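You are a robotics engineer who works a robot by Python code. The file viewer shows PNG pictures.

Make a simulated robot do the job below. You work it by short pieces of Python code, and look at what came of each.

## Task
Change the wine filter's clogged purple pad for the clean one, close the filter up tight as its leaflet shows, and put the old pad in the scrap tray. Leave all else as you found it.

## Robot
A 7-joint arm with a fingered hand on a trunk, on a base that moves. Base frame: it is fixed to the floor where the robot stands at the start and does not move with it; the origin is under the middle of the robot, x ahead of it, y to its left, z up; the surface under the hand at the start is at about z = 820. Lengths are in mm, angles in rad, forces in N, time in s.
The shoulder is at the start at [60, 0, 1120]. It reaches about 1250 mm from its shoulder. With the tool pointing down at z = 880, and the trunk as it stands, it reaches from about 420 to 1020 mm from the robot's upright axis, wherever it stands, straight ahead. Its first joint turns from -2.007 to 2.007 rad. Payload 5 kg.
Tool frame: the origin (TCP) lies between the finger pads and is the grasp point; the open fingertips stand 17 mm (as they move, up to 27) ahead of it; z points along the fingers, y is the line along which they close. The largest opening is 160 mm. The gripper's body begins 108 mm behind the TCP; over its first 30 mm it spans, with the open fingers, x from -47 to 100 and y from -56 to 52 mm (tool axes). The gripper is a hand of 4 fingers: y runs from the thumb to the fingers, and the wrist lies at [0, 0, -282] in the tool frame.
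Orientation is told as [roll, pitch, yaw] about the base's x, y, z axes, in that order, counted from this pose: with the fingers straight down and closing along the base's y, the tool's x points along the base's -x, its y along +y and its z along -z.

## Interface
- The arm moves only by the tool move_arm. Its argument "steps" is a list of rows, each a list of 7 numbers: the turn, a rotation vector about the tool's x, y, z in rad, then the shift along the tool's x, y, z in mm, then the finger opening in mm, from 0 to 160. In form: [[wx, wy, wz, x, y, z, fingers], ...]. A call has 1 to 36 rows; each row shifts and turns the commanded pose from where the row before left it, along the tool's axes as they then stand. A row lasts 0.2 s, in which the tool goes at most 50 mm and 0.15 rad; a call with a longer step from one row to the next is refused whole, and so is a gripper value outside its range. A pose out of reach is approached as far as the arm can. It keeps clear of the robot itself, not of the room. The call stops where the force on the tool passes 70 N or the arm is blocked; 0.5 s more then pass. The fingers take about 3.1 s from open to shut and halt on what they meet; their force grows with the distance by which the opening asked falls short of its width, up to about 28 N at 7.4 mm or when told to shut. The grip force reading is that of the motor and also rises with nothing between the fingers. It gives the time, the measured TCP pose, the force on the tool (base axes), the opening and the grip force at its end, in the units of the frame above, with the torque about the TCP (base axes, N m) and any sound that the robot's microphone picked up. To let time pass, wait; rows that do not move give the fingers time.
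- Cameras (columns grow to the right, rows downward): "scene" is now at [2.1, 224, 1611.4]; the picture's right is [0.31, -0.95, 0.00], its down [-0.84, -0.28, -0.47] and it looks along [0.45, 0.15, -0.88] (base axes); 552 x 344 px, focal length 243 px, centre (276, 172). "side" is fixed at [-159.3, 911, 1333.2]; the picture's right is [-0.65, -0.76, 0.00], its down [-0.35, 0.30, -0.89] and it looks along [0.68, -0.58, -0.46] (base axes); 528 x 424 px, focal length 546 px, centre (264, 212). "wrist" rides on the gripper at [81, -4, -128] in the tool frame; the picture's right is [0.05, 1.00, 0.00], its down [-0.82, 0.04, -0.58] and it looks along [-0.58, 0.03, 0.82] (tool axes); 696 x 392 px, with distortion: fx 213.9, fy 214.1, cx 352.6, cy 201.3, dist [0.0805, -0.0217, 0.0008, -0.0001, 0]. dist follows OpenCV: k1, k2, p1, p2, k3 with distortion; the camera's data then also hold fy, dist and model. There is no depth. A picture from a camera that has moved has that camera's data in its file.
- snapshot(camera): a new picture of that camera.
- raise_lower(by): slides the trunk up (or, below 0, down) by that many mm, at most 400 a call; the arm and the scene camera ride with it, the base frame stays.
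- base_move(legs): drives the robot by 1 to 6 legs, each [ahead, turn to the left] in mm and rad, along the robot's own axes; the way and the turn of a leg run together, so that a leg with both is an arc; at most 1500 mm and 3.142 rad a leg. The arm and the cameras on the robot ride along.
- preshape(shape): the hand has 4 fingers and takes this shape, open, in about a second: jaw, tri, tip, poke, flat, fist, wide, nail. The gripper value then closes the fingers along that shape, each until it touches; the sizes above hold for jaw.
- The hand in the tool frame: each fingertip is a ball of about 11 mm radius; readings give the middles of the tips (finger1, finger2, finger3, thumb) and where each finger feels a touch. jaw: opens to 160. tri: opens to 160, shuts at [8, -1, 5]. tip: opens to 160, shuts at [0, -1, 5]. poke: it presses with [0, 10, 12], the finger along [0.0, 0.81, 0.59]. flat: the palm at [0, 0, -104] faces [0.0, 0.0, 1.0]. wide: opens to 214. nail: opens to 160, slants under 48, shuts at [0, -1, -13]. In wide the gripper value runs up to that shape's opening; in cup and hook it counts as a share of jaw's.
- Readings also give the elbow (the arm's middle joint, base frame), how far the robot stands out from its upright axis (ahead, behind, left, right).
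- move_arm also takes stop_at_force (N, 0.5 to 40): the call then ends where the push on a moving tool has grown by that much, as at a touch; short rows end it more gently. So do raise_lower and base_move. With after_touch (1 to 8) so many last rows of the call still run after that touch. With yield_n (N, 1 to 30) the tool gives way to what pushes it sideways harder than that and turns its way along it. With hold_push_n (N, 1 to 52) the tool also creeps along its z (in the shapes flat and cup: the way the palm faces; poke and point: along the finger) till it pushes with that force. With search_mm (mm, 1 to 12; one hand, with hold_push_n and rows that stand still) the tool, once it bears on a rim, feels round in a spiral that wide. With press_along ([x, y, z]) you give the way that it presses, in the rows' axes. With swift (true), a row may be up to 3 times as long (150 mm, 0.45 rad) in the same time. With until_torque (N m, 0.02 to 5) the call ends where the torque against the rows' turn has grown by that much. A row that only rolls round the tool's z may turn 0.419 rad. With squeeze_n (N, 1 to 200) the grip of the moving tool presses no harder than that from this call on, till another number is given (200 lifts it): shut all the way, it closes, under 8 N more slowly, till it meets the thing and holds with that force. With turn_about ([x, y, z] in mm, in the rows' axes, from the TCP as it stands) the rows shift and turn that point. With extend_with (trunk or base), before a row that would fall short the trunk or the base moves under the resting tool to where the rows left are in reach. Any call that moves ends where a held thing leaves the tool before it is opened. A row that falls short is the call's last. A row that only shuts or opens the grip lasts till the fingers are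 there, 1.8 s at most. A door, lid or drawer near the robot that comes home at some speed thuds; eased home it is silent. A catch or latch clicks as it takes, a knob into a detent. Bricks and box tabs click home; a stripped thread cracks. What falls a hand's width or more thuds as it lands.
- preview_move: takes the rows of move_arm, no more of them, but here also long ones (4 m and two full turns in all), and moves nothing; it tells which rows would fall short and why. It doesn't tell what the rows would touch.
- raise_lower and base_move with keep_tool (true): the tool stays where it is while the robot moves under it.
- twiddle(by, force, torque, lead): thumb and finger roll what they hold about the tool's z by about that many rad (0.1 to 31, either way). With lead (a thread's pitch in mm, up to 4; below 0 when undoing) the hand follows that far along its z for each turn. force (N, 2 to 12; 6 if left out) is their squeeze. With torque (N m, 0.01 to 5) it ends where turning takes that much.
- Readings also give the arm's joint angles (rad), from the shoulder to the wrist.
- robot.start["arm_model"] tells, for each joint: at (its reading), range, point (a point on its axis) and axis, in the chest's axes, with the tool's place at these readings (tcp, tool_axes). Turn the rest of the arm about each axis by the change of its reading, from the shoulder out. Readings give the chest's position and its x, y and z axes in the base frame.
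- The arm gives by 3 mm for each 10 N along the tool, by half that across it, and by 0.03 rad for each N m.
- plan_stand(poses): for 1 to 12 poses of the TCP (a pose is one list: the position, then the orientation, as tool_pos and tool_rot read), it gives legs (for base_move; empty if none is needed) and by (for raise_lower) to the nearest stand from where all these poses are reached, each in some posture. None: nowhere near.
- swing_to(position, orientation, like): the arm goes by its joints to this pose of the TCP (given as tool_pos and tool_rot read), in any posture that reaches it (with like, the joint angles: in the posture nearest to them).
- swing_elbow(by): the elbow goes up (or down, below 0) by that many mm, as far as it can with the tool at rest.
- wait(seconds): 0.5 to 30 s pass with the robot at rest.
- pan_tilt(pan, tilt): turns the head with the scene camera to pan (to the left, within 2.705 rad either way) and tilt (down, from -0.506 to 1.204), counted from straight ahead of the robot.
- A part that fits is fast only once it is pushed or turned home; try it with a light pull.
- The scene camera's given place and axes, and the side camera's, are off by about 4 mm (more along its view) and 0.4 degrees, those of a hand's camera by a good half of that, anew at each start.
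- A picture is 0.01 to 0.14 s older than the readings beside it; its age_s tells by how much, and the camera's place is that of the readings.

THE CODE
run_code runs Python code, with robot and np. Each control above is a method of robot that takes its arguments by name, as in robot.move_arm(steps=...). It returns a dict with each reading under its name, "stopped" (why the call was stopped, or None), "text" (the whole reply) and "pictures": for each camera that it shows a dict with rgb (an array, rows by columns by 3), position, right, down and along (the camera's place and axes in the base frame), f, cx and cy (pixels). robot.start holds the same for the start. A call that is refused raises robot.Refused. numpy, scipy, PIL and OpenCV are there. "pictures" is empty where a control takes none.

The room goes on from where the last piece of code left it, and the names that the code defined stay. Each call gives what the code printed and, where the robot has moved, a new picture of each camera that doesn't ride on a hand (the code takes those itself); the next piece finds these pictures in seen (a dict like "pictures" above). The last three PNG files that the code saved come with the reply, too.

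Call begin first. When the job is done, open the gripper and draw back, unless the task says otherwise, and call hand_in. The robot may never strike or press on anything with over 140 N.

Request:
begin()

```text
The code runs in /workdir/runs/start0.
time_s: 0.0
tool_pos: [696.2, 244.8, 1105.4]
tool_rot: [0.0, -0.001, 0.001]
contact_force: [0.2, 1.0, 0.3]
wrist_torque: [-0.02, 0.01, -0.02]
gripper_width: 160.0
grasp_force: 0.0
shape: jaw
fingertips: [[29.9, 90.1, 7.9], [-0.1, 89.5, 7.4], [-29.9, 89.7, 6.8], [0.2, -92.1, 4.3]]
joint angles: [-0.199, 0.442, 0.227, 1.6, -0.106, 1.11, -1.119]
elbow: [307.2, 58.6, 1552.1]
trunk travel left (down, up): [-475.0, 515.0]
robot x, y, heading: [1.5, -1.6, 0.002]
stands out: [758.0, 310.0, 359.0, 350.0]
chest position: [-0.4, -0.5, 1120.0]
chest axes: [[1.0, 0.0, -0.0001], [0.0, 1.0, -0.0002], [0.0001, 0.0002, 1.0]]
head pan, tilt: [0.319, 1.077]
at 0 s; pictures: scene, side
```

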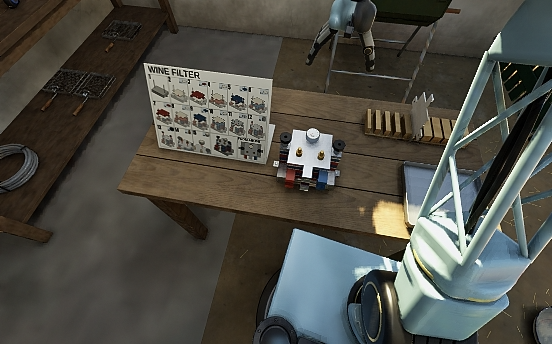

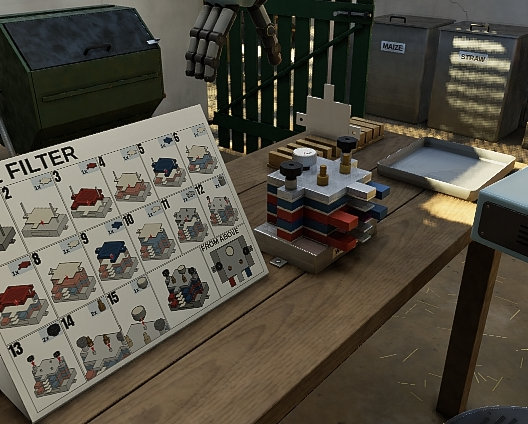

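```python
from PIL import Image
import cv2
print(robot.start.keys())
print(robot.start['arm_model'])
r=robot.snapshot(camera='wrist')
print(r.keys()); 
p=r['pictures']['wrist']; print({k:v for k,v in p.items() if k!='rgb'})
def save(rgb,name,s=2,box=None):
    im=Image.fromarray(rgb)
    if box: im=im.crop(box)
    im=im.resize((int(im.width*s),int(im.height*s)),Image.LANCZOS); im.save(name)
save(p['rgb'],'w.png',2)
sc=robot.start['pictures']['scene'];sd=robot.start['pictures']['side']
print({k:v for k,v in sc.items() if k!='rgb'})
print({k:v for k,v in sd.items() if k!='rgb'})
save(sc['rgb'],'sc.png',4,(130,50,480,240))
save(sd['rgb'],'sd.png',3)
```

```text
dict_keys(['stopped', 'text', 'time_s', 'tool_pos', 'tool_rot', 'contact_force', 'wrist_torque', 'gripper_width', 'grasp_force', 'shape', 'fingertips', 'joint angles', 'elbow', 'trunk travel left (down, up)', 'robot x, y, heading', 'stands out', 'chest position', 'chest axes', 'head pan, tilt', 'pictures', 'arm_model'])
{'at': [-0.19932, 0.44157, 0.22654, 1.60117, -0.10647, 1.1109, -1.11841], 'range': [[-1.95477, 1.95477], [-0.31416, 2.70526], [-2.56563, 2.56563], [0.03491, 2.56563], [-2.86234, 2.86234], [-2.00713, 2.00713], [-3.00197, 3.00197]], 'point': [[59.9, -0.2, -99.9], [59.9, -0.2, 0.1], [122.6, 12.5, 135.5], [304.3, 59.1, 433.5], [442.3, 121.0, 406.5], [694.9, 243.9, 267.6], [694.9, 243.9, 197.6]], 'axis': [[0.0001, 0.0002, -1.0], [-0.198, 0.9802, 0.0001], [0.4188, 0.0845, 0.9042], [-0.3921, 0.9149, 0.0961], [0.806, 0.392, -0.4436], [-0.437, 0.8995, 0.0009], [0.0, 0.001, -1.0]], 'slides': [False, False, False, False, False, False, False], 'tcp': [694.9, 244.1, -14.2], 'tool_axes': [[-1.0, 0.0002, 0.0], [0.0002, 1.0, 0.001], [0.0, 0.001, -1.0]]}
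dict_keys(['stopped', 'text', 'taken', 'pictures'])
{'position': array([ 613.6,  240.9, 1232.8]), 'right': array([-5.010e-02,  9.988e-01,  8.000e-04]), 'down': array([0.8164, 0.0405, 0.576 ]), 'along': array([ 0.5752,  0.0295, -0.8175]), 'f': 213.9, 'cx': 352.6, 'cy': 201.3, 'fy': 214.1, 'dist': array([ 0.0805, -0.0217,  0.0008, -0.0001,  0.    ]), 'model': 'radial', 'age_s': 0.094}
{'position': array([   2.1,  224. , 1611.4]), 'right': array([ 3.143e-01, -9.493e-01,  1.000e-04]), 'down': array([-0.8357, -0.2767, -0.4745]), 'along': array([ 0.4505,  0.149 , -0.8803]), 'f': 243.0, 'cx': 276.0, 'cy': 172.0, 'age_s': 0.092}
{'position': array([-159.3,  911. , 1333.2]), 'right': array([-0.6495, -0.7603,  0.    ]), 'down': array([-0.3478,  0.2972, -0.8892]), 'along': array([ 0.6761, -0.5776, -0.4575]), 'f': 546.0, 'cx': 264.0, 'cy': 212.0, 'age_s': 0.085}
at 0 s; pictures: w.png, sc.png, sd.png
```

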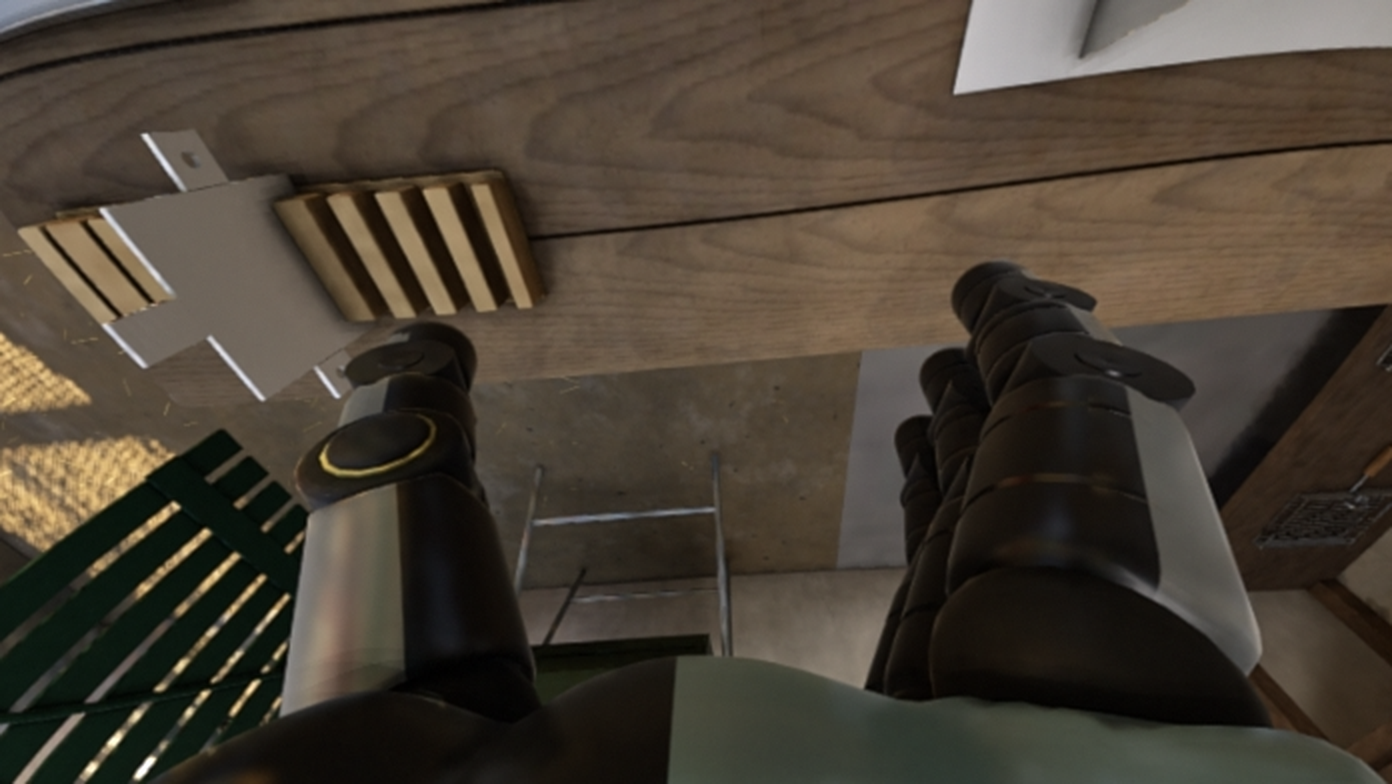

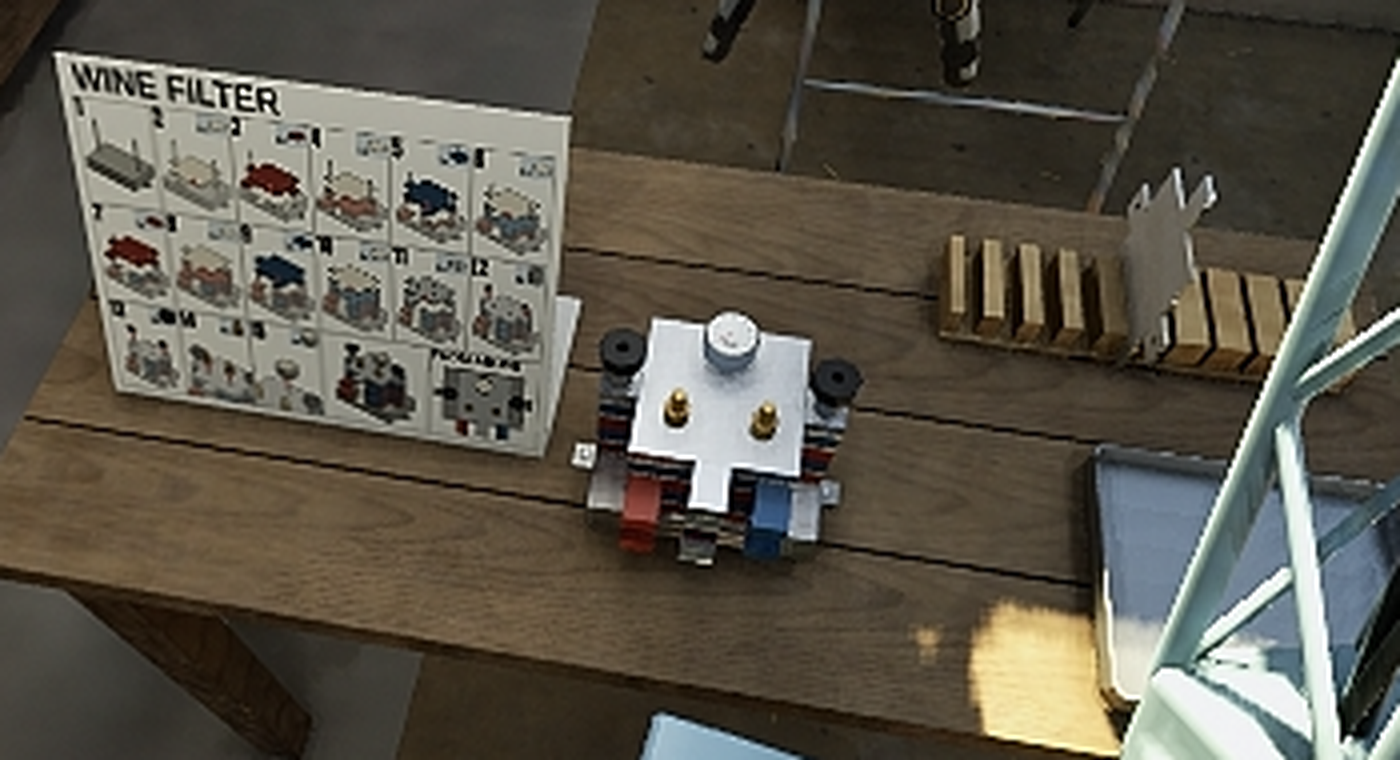

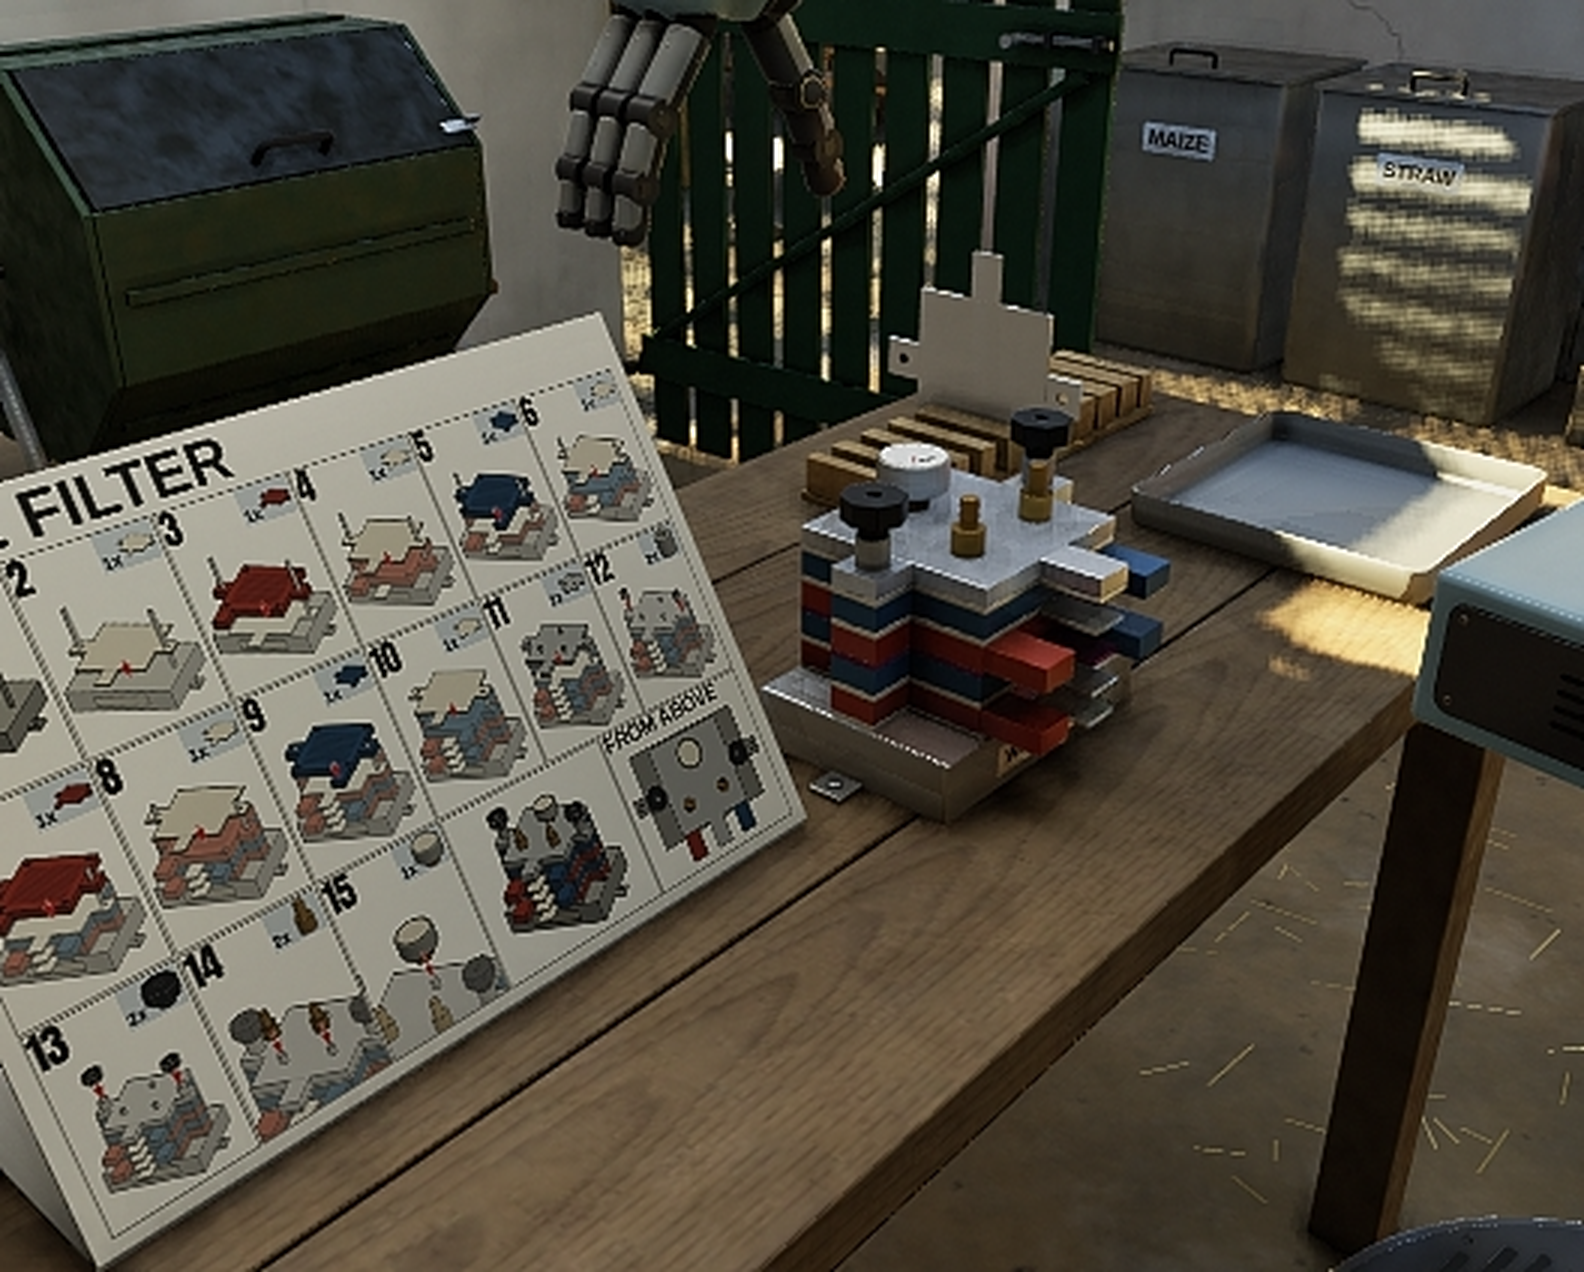

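```python
from scipy.spatial.transform import Rotation as Rot
np.set_printoptions(precision=2,suppress=True,linewidth=160)
R0=np.diag([-1.,1,-1])
def rpy2R(rpy): return Rot.from_euler('xyz',rpy).as_matrix()@R0
def R2rpy(R): return Rot.from_matrix(R@R0.T).as_euler('xyz')
def ray(c,u,v):
    if 'dist' in c:
        K=np.array([[c['f'],0,c['cx']],[0,c['fy'],c['cy']],[0,0,1]])
        x,y=cv2.undistortPointsIter(np.array([[[u,v]]],float),K,np.array(c['dist']),None,None,(3,100,1e-9))[0,0]
    else: x,y=(u-c['cx'])/c['f'],(v-c['cy'])/c['f']
    d=x*np.array(c['right'])+y*np.array(c['down'])+np.array(c['along'])
    return np.array(c['position'],float),d/np.linalg.norm(d)
def proj(c,P):
    P=np.atleast_2d(P)-np.array(c['position'])
    X=np.stack([P@c['right'],P@c['down'],P@c['along']],1)
    x=X[:,0]/X[:,2];y=X[:,1]/X[:,2]
    if 'dist' in c:
        k1,k2,p1,p2,k3=c['dist'];r2=x*x+y*y;g=1+k1*r2+k2*r2*r2+k3*r2**3
        x,y=x*g+2*p1*x*y+p2*(r2+2*x*x),y*g+p1*(r2+2*y*y)+2*p2*x*y
        return np.stack([c['f']*x+c['cx'],c['fy']*y+c['cy']],1)
    return np.stack([c['f']*x+c['cx'],c['f']*y+c['cy']],1)
def onz(c,u,v,z):
    o,d=ray(c,u,v);return o+d*(z-o[2])/d[2]
def tri(*obs):
    A=np.zeros((3,3));b=np.zeros(3);rs=[]
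    for c,u,v in obs:
        o,d=ray(c,u,v);M=np.eye(3)-np.outer(d,d);A+=M;b+=M@o;rs.append((o,M))
    P=np.linalg.solve(A,b);return P,np.array([np.linalg.norm(M@(P-o)) for o,M in rs])
def S(u,v): return (sc,130+u/4-.5,50+v/4-.5)
def D(u,v): return (sd,u/3-.5,v/3-.5)
for n,a,b in [('knobL',S(624,347),D(873,494)),('knobR',S(838,379),D(1041,415)),('gauge',S(733,333),D(913,458)),('leafTR',S(570,117),D(600,314)),('leafBR',S(545,455),D(805,822)),('leafBL',S(115,390),D(100,1268)),('padtab',S(1208,178),D(988,255)),('footL',S(583,455),D(835,783)),('toptab',S(708,510),D(1113,568)),('tray',S(1098,450),D(1135,488))]:
    print(n,*tri(a,b))
```

```text
knobL [445.5  339.11 994.94] [1.87 1.87]
knobR [469.36 174.91 995.22] [0.64 0.64]
gauge [493.82 262.02 983.15] [2.69 2.69]
leafTR [ 574.75  425.59 1084.81] [3.78 3.78]
leafBR [427.17 404.85 819.91] [3.27 3.27]
leafBL [361.5  822.49 827.32] [2.97 2.97]
padtab [768.71 -88.1  997.68] [6.1 6.1]
footL [437.53 370.83 825.38] [1.23 1.23]
toptab [351.88 241.87 952.87] [0.01 0.01]
tray [581.87 -78.2  845.25] [0.68 0.68]
at 0 s; pictures: none, as the robot has not moved
```

```python
ims=[]
for pan,tilt in [(-0.6,0.9),(1.5,0.9),(2.7,0.9),(-2.7,0.9)]:
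    r=robot.pan_tilt(pan=pan,tilt=tilt)
    ims.append(robot.snapshot(camera='scene')['pictures']['scene']['rgb'])
r=robot.pan_tilt(pan=0.319,tilt=1.077)
print(r['text'])
save(np.vstack([np.hstack(ims[:2]),np.hstack(ims[2:])]),'a.png',1.4)
```

```text
time_s: 13.4
tool_pos: [696.2, 244.8, 1105.4]
tool_rot: [0.0, -0.001, 0.001]
contact_force: [0.0, 0.1, 0.2]
wrist_torque: [-0.02, 0.03, -0.01]
gripper_width: 160.0
grasp_force: 0.1
shape: jaw
fingertips: [[29.9, 90.1, 7.9], [-0.1, 89.5, 7.4], [-29.9, 89.7, 6.8], [0.2, -92.1, 4.3]]
joint angles: [-0.199, 0.442, 0.227, 1.6, -0.106, 1.11, -1.119]
elbow: [307.2, 58.6, 1552.1]
trunk travel left (down, up): [-475.0, 515.0]
robot x, y, heading: [1.5, -1.6, 0.002]
stands out: [758.0, 310.0, 359.0, 350.0]
chest position: [-0.4, -0.5, 1120.0]
chest axes: [[1.0, 0.0, -0.0001], [0.0, 1.0, -0.0002], [0.0001, 0.0002, 1.0]]
head pan, tilt: [0.319, 1.075]
at 13 s; pictures: scene, side, a.png
```

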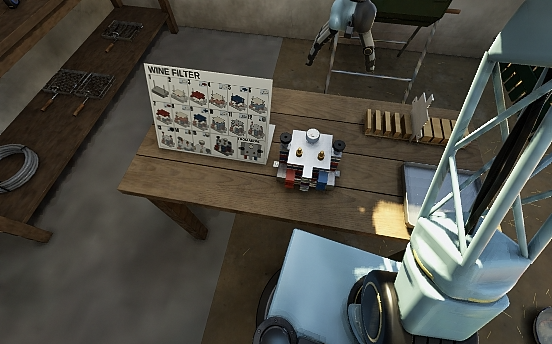

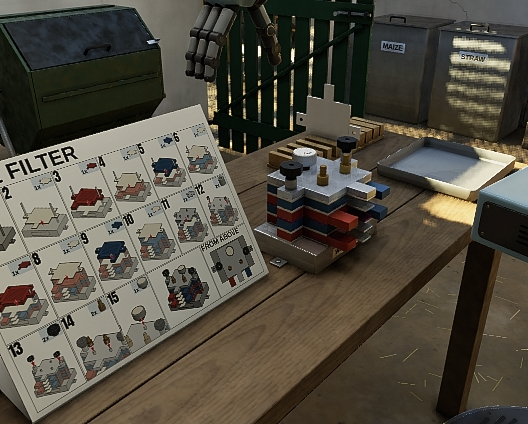

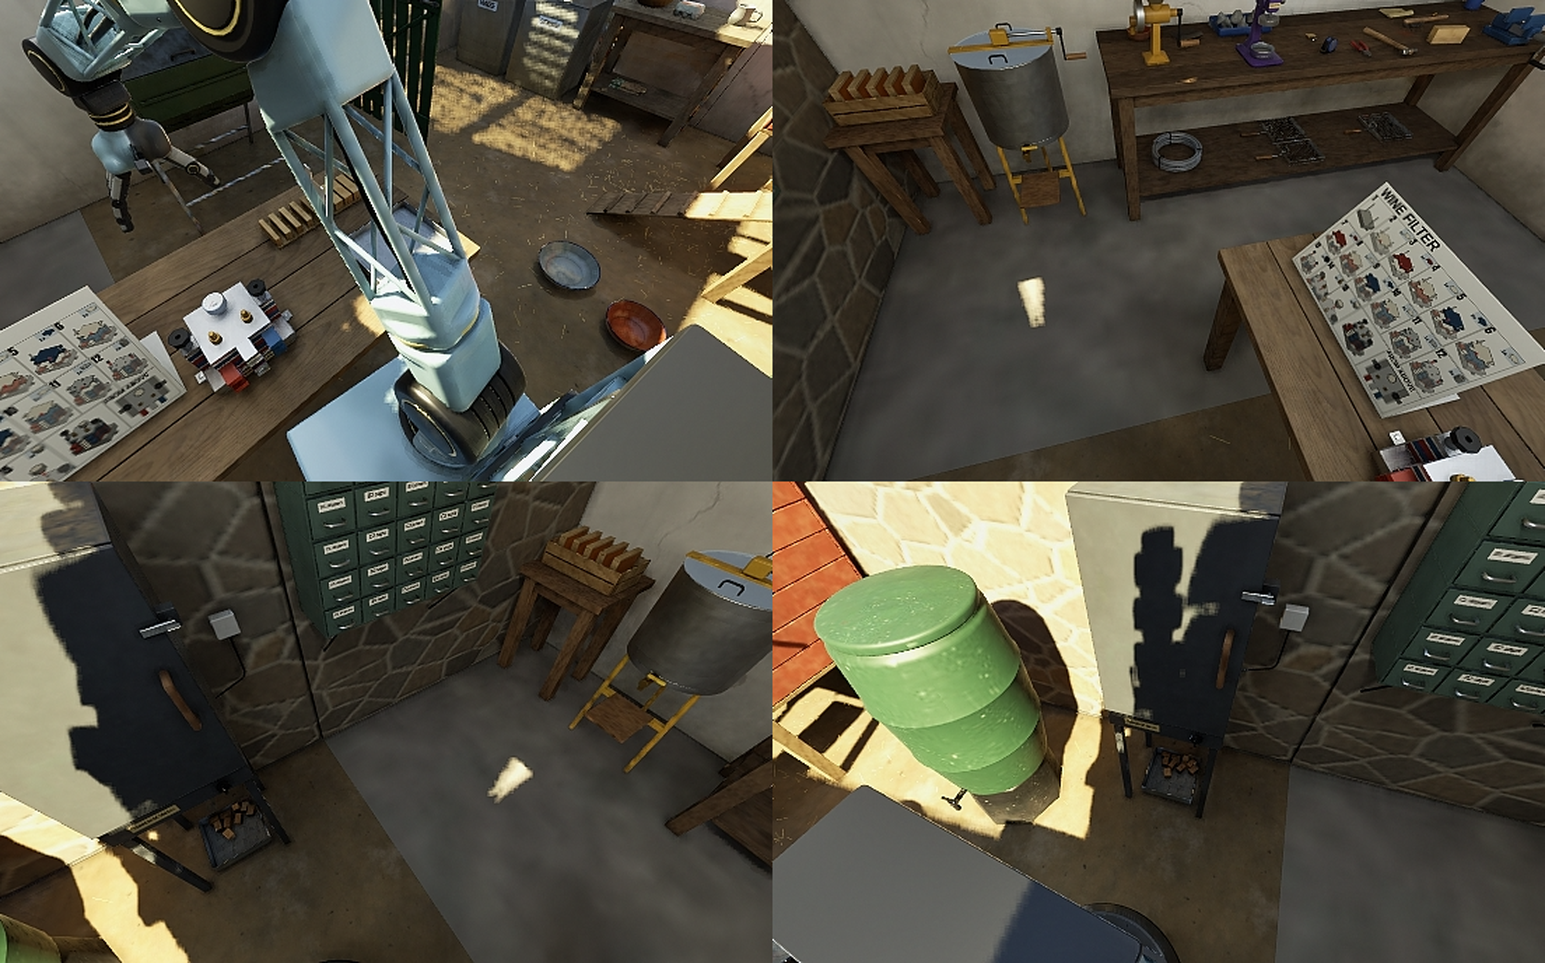

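```python
st={}
def upd(r,show=False):
    if 'tool_pos' in r:
        st['p']=np.array(r['tool_pos'],float);st['R']=rpy2R(r['tool_rot']);st['g']=r['gripper_width'];st['r']=r
    if show: print(r['text'])
    return r
def brief(r=None):
    r=r or st['r']
    print('t',r['time_s'],'pos',r['tool_pos'],'rot',r['tool_rot'],'F',r['contact_force'],'T',r['wrist_torque'],'w',r['gripper_width'],'gf',r['grasp_force'],'stop',r['stopped'])
    ex=[l for l in r['text'].split('\n') if not any(l.startswith(k) for k in ['time_s','tool_pos','tool_rot','contact_force','wrist_torque','gripper_width','grasp_force','shape','fingertips','joint angles','elbow','trunk travel','robot x','stands out','chest ','head pan'])]
    if ex: print('   ',' | '.join(ex))
shots={}
def snap(name,cam='wrist',s=2,box=None,show=True):
    c=robot.snapshot(camera=cam)['pictures'][cam];shots[name]=c
    if show: save(c['rgb'],name+'.png',s,box)
    return c
r=upd(robot.base_move(legs=[[-200,0]]),True)
c=snap('w1')
```

```text
time_s: 15.2
tool_pos: [489.5, 244.7, 1105.8]
tool_rot: [0.0, -0.001, 0.001]
contact_force: [-0.5, -0.2, 0.2]
wrist_torque: [0.0, -0.02, -0.01]
gripper_width: 160.0
grasp_force: 0.1
shape: jaw
fingertips: [[29.9, 90.1, 7.9], [-0.1, 89.5, 7.4], [-29.9, 89.7, 6.8], [0.2, -92.1, 4.3]]
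joint angles: [-0.199, 0.442, 0.227, 1.6, -0.106, 1.11, -1.119]
elbow: [100.8, 56.7, 1551.6]
trunk travel left (down, up): [-475.0, 515.0]
robot x, y, heading: [-206.7, 1.9, 0.0]
stands out: [757.0, 310.0, 359.0, 350.0]
chest position: [-206.5, 0.4, 1120.1]
chest axes: [[1.0, 0.0, 0.0003], [0.0, 1.0, -0.0001], [-0.0003, 0.0001, 1.0]]
head pan, tilt: [0.319, 1.075]
at 15 s; pictures: scene, side, w1.png
```

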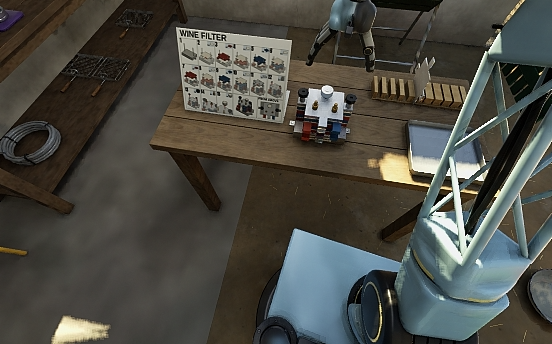

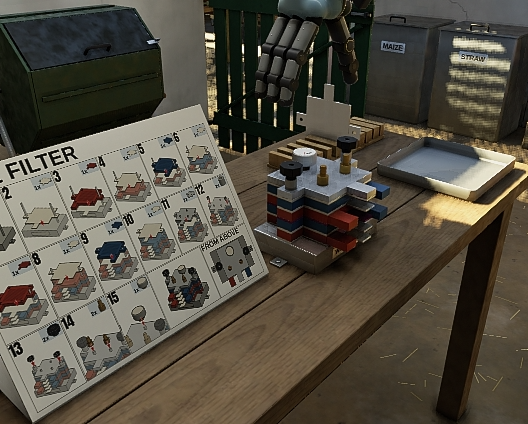

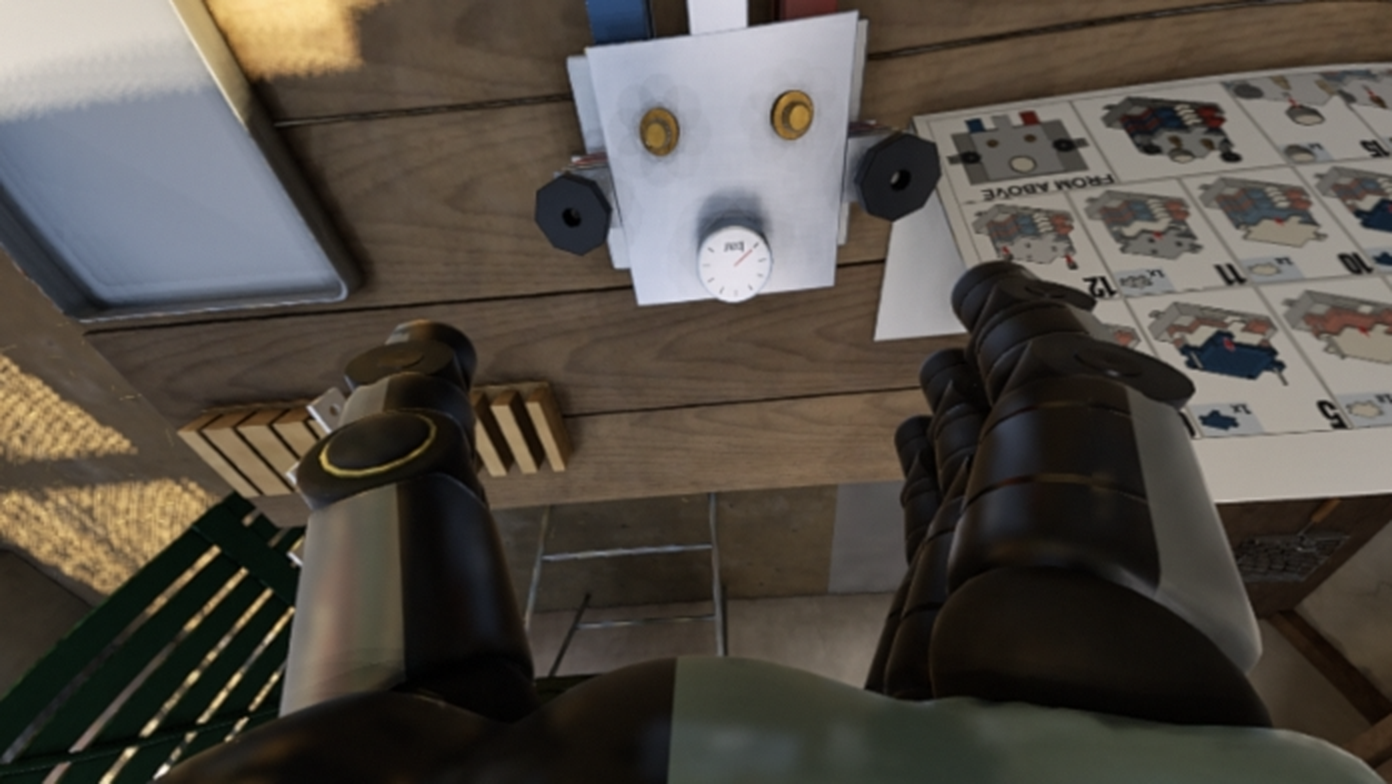

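```python
def rows_to(p0,Ra,p1,Rb,g,step=30,ang=0.12,n=None):
    rv=Rot.from_matrix(Ra.T@Rb).as_rotvec()
    if n is None: n=int(max(1,np.ceil(np.linalg.norm(p1-p0)/step),np.ceil(np.linalg.norm(rv)/ang)))
    rows=[];Rc=Ra.copy();dR=Rot.from_rotvec(rv/n).as_matrix()
    for i in range(n):
        rows.append([*map(float,rv/n),*map(float,Rc.T@((p1-p0)/n)),float(g)]);Rc=Rc@dR
    return rows
st['gc']=160
def goto(p=None,R=None,g=None,step=30,ang=0.12,fix=0,quiet=False,**kw):
    p=st['p'].copy() if p is None else np.array(p,float)
    R=st['R'] if R is None else (rpy2R(R) if np.ndim(R)==1 else R)
    if g is not None: st['gc']=g
    rows=rows_to(st['p'],st['R'],p,R,st['gc'],step,ang)
    for i in range(0,len(rows),36):
        r=upd(robot.move_arm(steps=rows[i:i+36],**kw))
        if r['stopped']: break
    for k in range(fix):
        if r['stopped']: break
        e=np.linalg.norm(p-st['p']);ea=np.linalg.norm(Rot.from_matrix(st['R'].T@R).as_rotvec())
        if e<0.4 and ea<0.003: break
        r=upd(robot.move_arm(steps=rows_to(st['p'],st['R'],p,R,st['gc'],step,ang),**kw))
    if not quiet: brief(r)
    return r
def prev(p,R):
    R=rpy2R(R) if np.ndim(R)==1 else R
    rows=rows_to(st['p'],st['R'],np.array(p,float),R,st['gc'],n=12)
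    print(robot.preview_move(steps=rows)['text'])
prev([300,235,1000],[0,-0.35,0.14])
goto([330,240,1105],[0,0,0.14])
goto([310,236,1020],[0,-0.2,0.14])
c=snap('w2')
```

```text
every row is in reach
fingertips at the last pose, as now bent (base frame): [[262.0, 320.0, 984.0], [290.0, 324.0, 994.0], [318.0, 328.0, 1004.0], [315.0, 144.0, 996.0]]
t 16.9 pos [329.5, 240.6, 1105.2] rot [-0.003, -0.004, 0.137] F [0.6, 0.4, 0.5] T [-0.04, 0.03, -0.02] w 160.0 gf 0.1 stop None
    joints allow a turn about the tool's z of: [4.189, -1.92]
t 17.9 pos [309.0, 234.9, 1019.7] rot [0.008, -0.189, 0.138] F [-0.6, 0.6, 0.5] T [0.02, 0.06, 0.01] w 160.0 gf 0.0 stop None
    joints allow a turn about the tool's z of: [4.189, -2.094]
at 18 s; pictures: scene, side, w2.png
```

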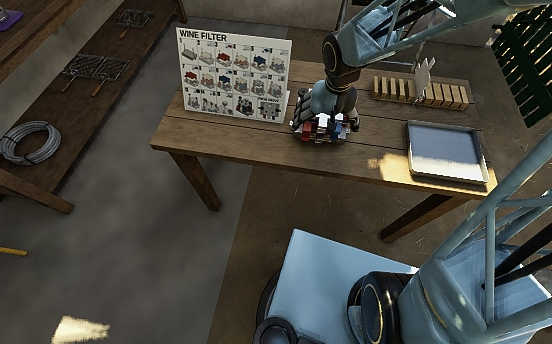

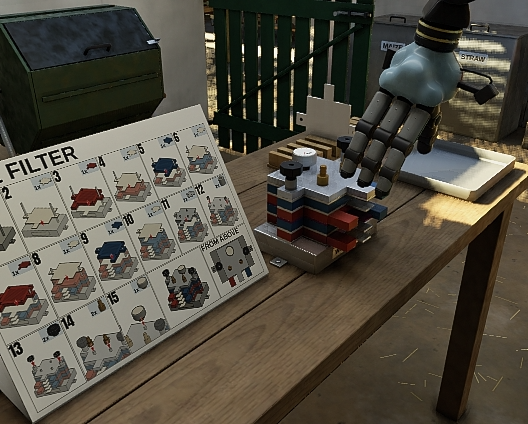

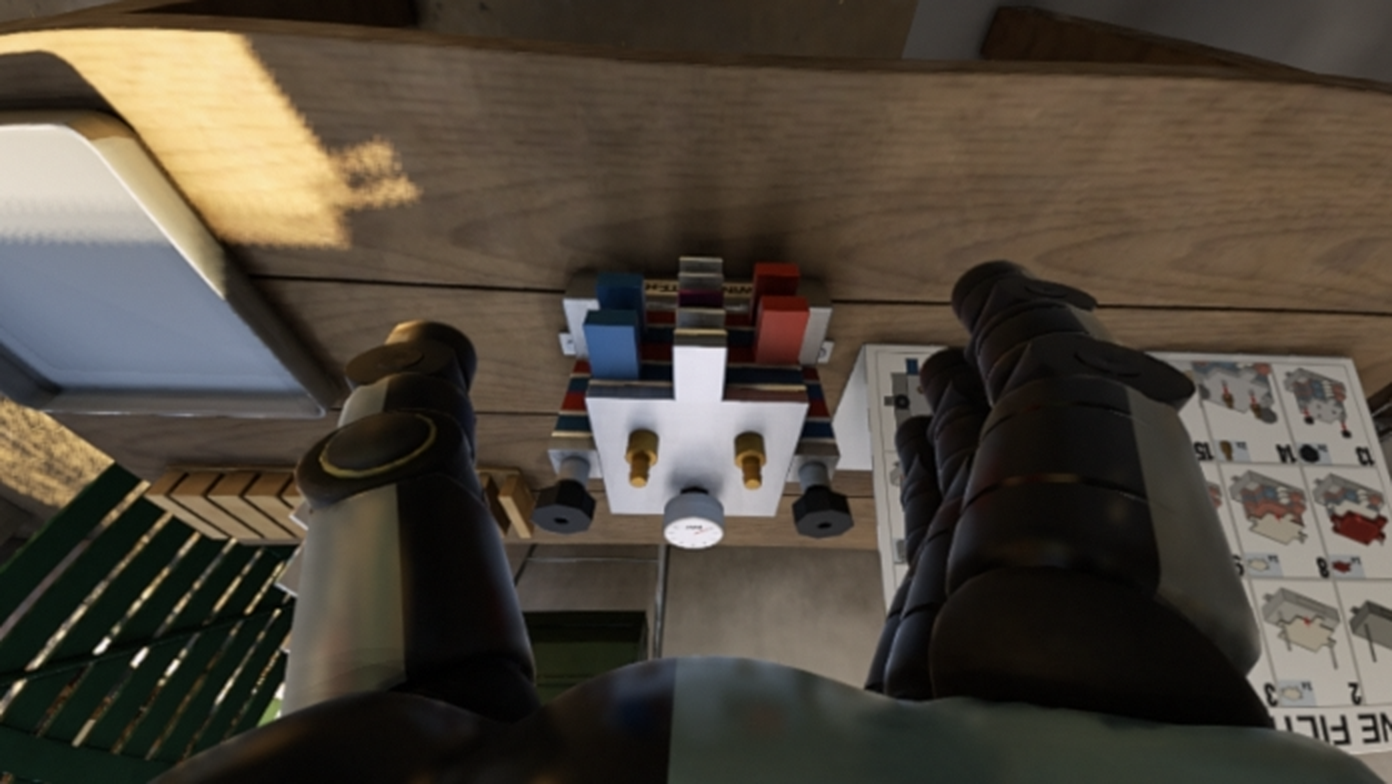

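```python
prev([330,238,990],[0,-0.6,0.14])
goto([330,238,990],[0,-0.55,0.14])
c=snap('w3',s=4,box=(200,40,520,300))
print(st['r']['joint angles'])
prev([330,238,930],[0,-0.8,0.14])
```

```text
every row is in reach
fingertips at the last pose, as now bent (base frame): [[298.0, 325.0, 968.0], [322.0, 328.0, 985.0], [347.0, 332.0, 1002.0], [347.0, 148.0, 988.0]]
t 19.6 pos [332.4, 239.7, 990.3] rot [-0.001, -0.559, 0.14] F [-0.6, -1.1, 0.0] T [0.01, -0.02, -0.02] w 160.0 gf 0.0 stop None
    joints allow a turn about the tool's z of: [5.236, -3.316]
[-0.773, 0.166, -0.199, 2.445, -1.463, 0.199, 0.283]
would fall short: row 10, 12 (row 10: joint 4 at its end (1 is at the shoulder); short by 5.0 mm and 0.017 rad; the last pose is in reach with the trunk moved by -100.0 mm; with extend_with the robot looks for a place from which the rows are in reach)
fingertips at the last pose, as now bent (base frame): [[300.0, 323.0, 904.0], [321.0, 326.0, 926.0], [341.0, 329.0, 947.0], [345.0, 146.0, 928.0]]
at 20 s; pictures: scene, side, w3.png
```

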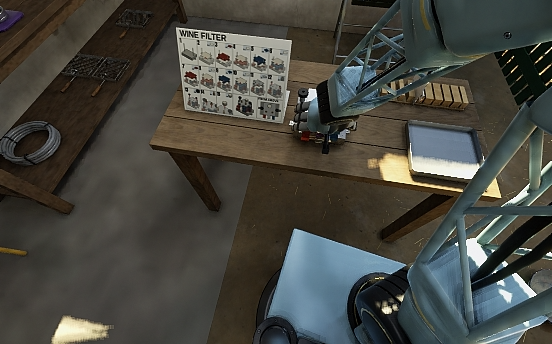

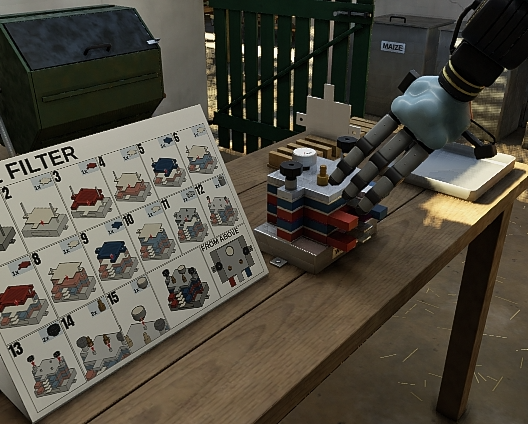

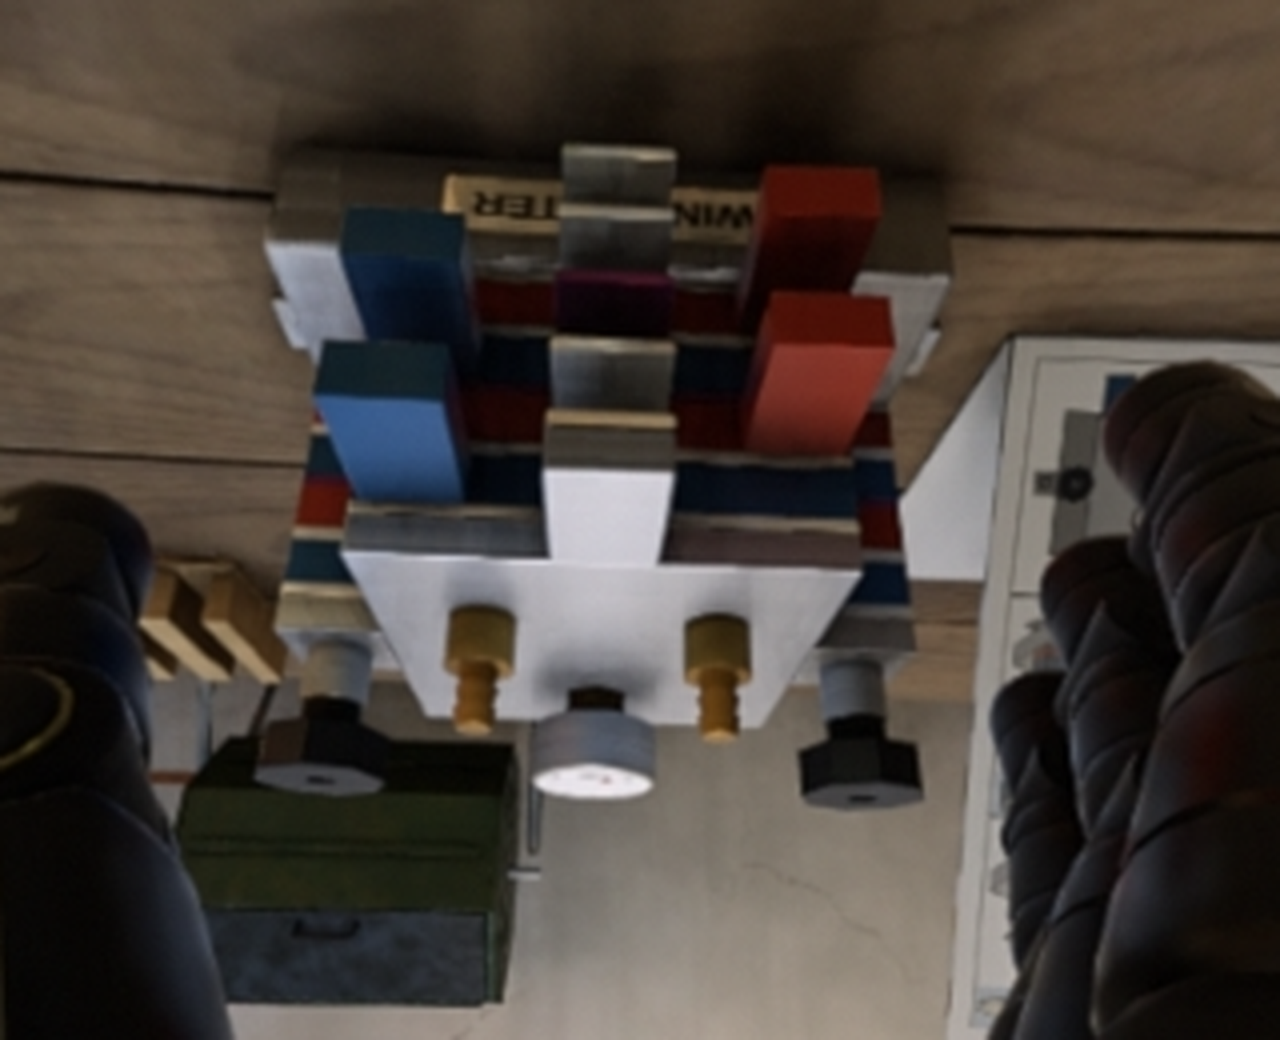

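```python
goto([310,260,1120],[0,-0.4,0.14])
goto([390,500,1110],[0,-0.4,0.15])
goto([440,510,1090],[0,-0.6,0.15])
c=snap('l1',show=False); save(np.rot90(c['rgb'],2).copy(),'l1.png',3,(100,100,596,392))
goto([410,700,1090],[0,-0.6,0.15])
c=snap('l2',show=False); save(np.rot90(c['rgb'],2).copy(),'l2.png',3,(100,100,596,392))
```

```text
t 21.4 pos [306.2, 260.0, 1121.4] rot [-0.002, -0.396, 0.145] F [0.4, 0.1, -0.9] T [0.01, 0.0, -0.04] w 160.0 gf 0.0 stop None
    joints allow a turn about the tool's z of: [3.84, -2.094]
t 23.7 pos [393.7, 499.7, 1105.8] rot [-0.008, -0.4, 0.15] F [-0.6, 0.5, 0.1] T [0.0, -0.02, 0.02] w 160.0 gf 0.2 stop None
    joints allow a turn about the tool's z of: [4.712, -2.793]
t 24.5 pos [437.7, 506.9, 1094.5] rot [0.007, -0.599, 0.149] F [-0.1, -0.3, 0.3] T [0.0, 0.0, 0.0] w 160.0 gf 0.0 stop None
    joints allow a turn about the tool's z of: [4.712, -2.967]
t 26.4 pos [410.9, 704.8, 1088.3] rot [-0.002, -0.6, 0.148] F [0.5, 0.1, -0.7] T [-0.01, 0.0, -0.01] w 160.0 gf 0.0 stop None
    joints allow a turn about the tool's z of: [4.189, -2.967]
at 26 s; pictures: scene, side, l1.png, l2.png
```

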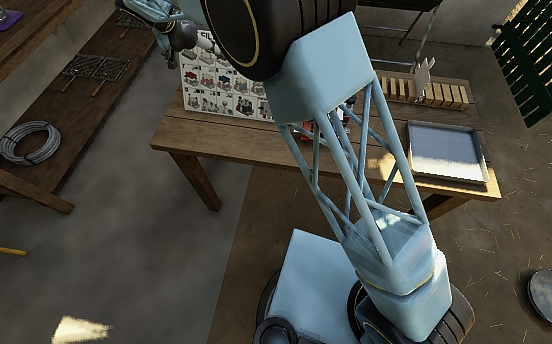

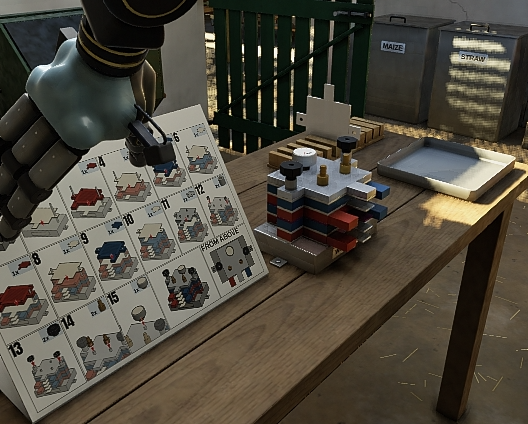

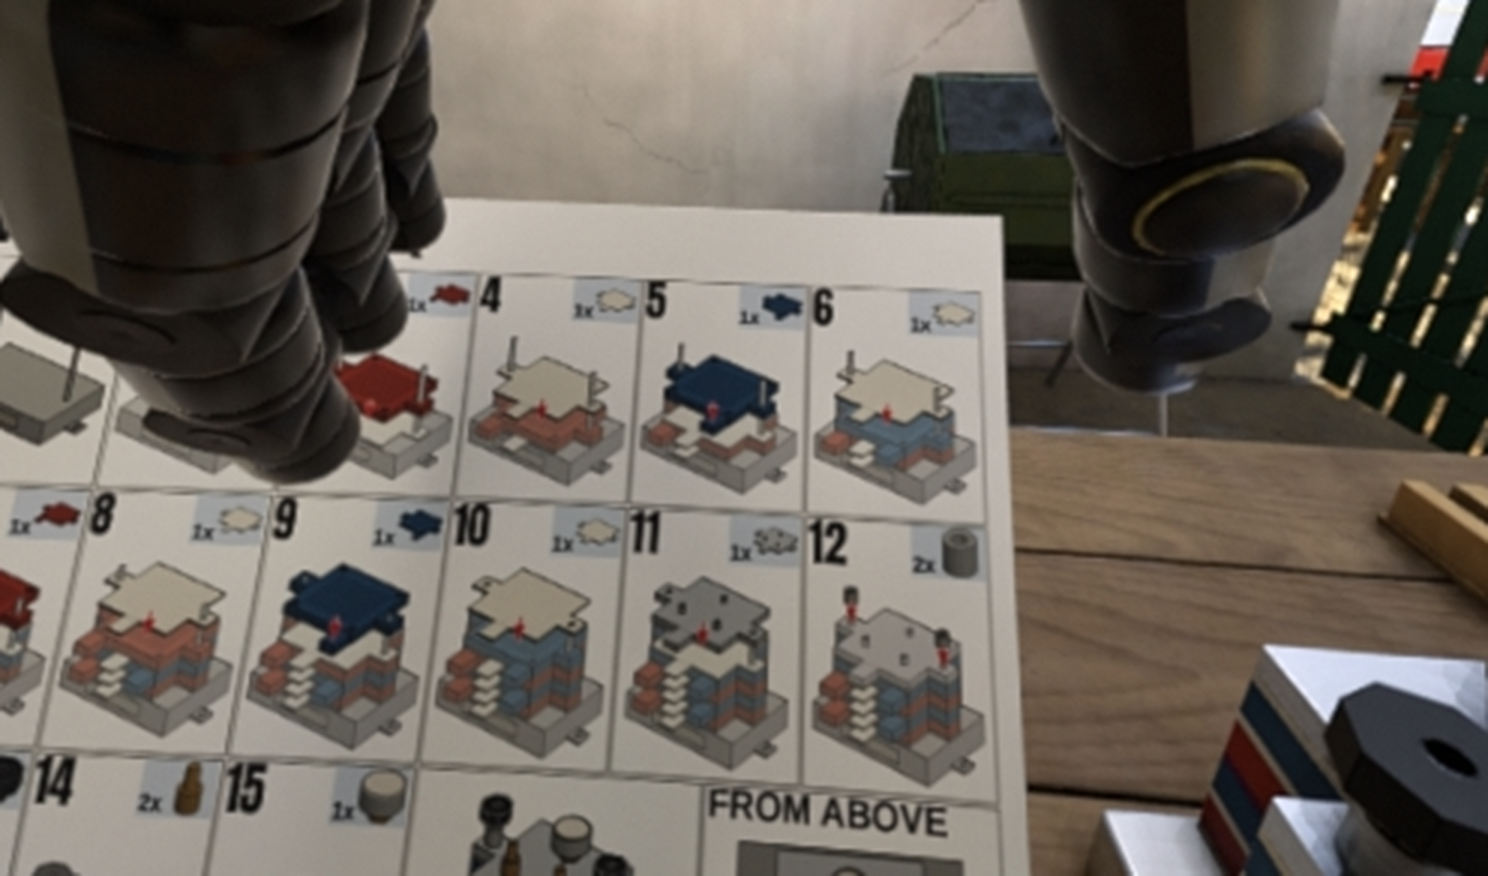

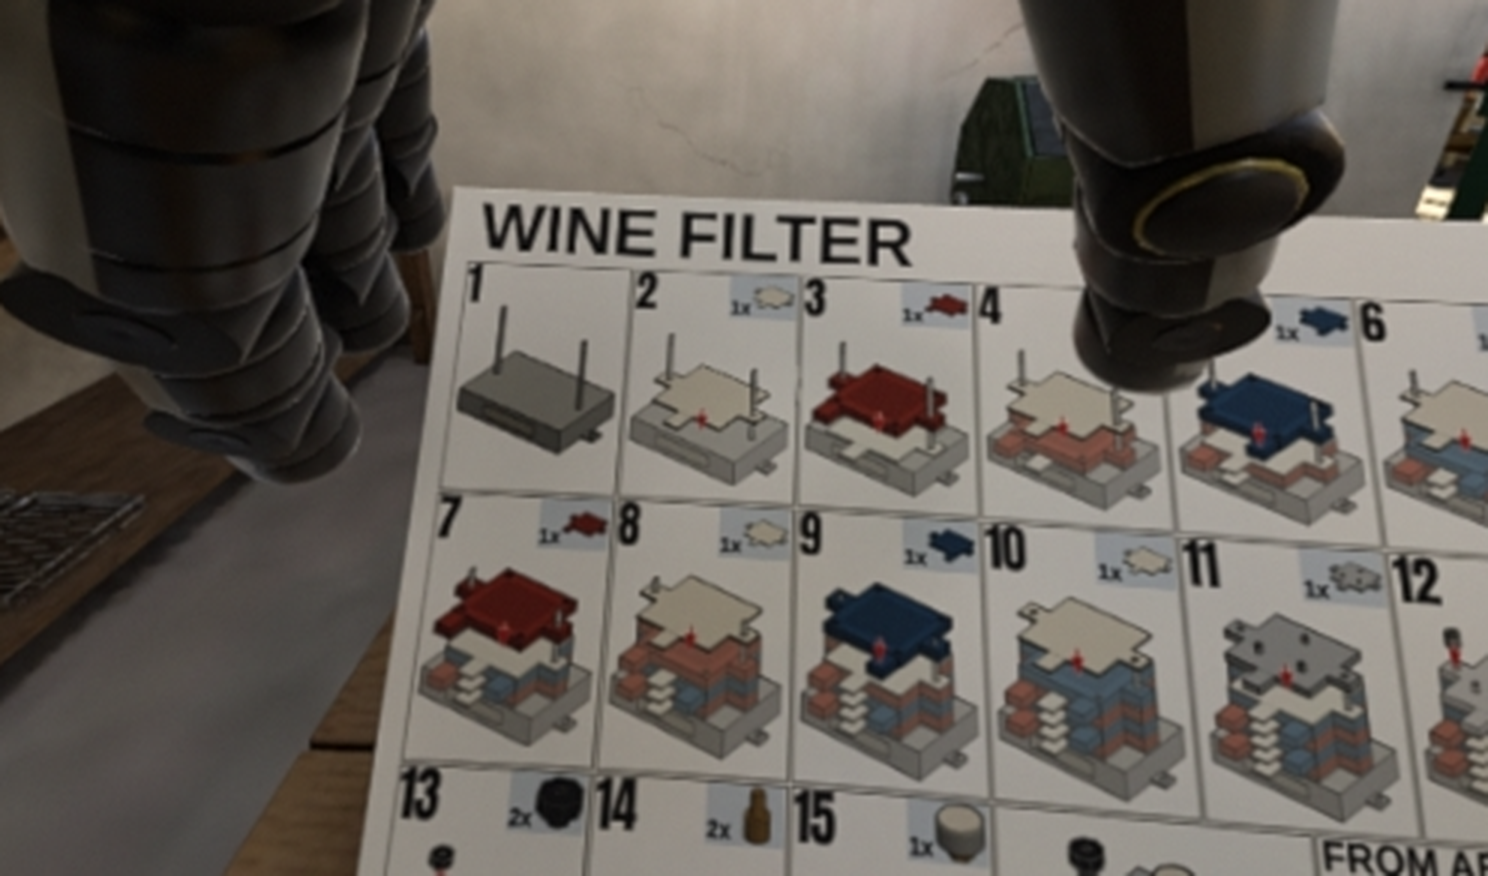

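```python
goto([350,640,1000],[0,-0.45,0.15])
c=snap('l3',show=False); save(np.rot90(c['rgb'],2).copy(),'l3.png',3,(100,100,596,392))
goto([370,490,1000],[0,-0.45,0.15],fix=2)
c=snap('l4',show=False); save(np.rot90(c['rgb'],2).copy(),'l4.png',3,(100,100,596,392))
```

```text
t 28.7 pos [351.0, 636.6, 1000.9] rot [0.004, -0.455, 0.15] F [-0.7, 0.1, 0.0] T [-0.01, 0.0, 0.03] w 160.0 gf 0.0 stop None
    joints allow a turn about the tool's z of: [4.363, -2.967]
t 31.3 pos [372.7, 490.5, 1003.0] rot [0.005, -0.447, 0.15] F [-0.3, 0.4, 0.4] T [0.02, 0.03, 0.0] w 160.0 gf 0.1 stop None
    joints allow a turn about the tool's z of: [4.712, -2.967]
at 31 s; pictures: scene, side, l3.png, l4.png
```

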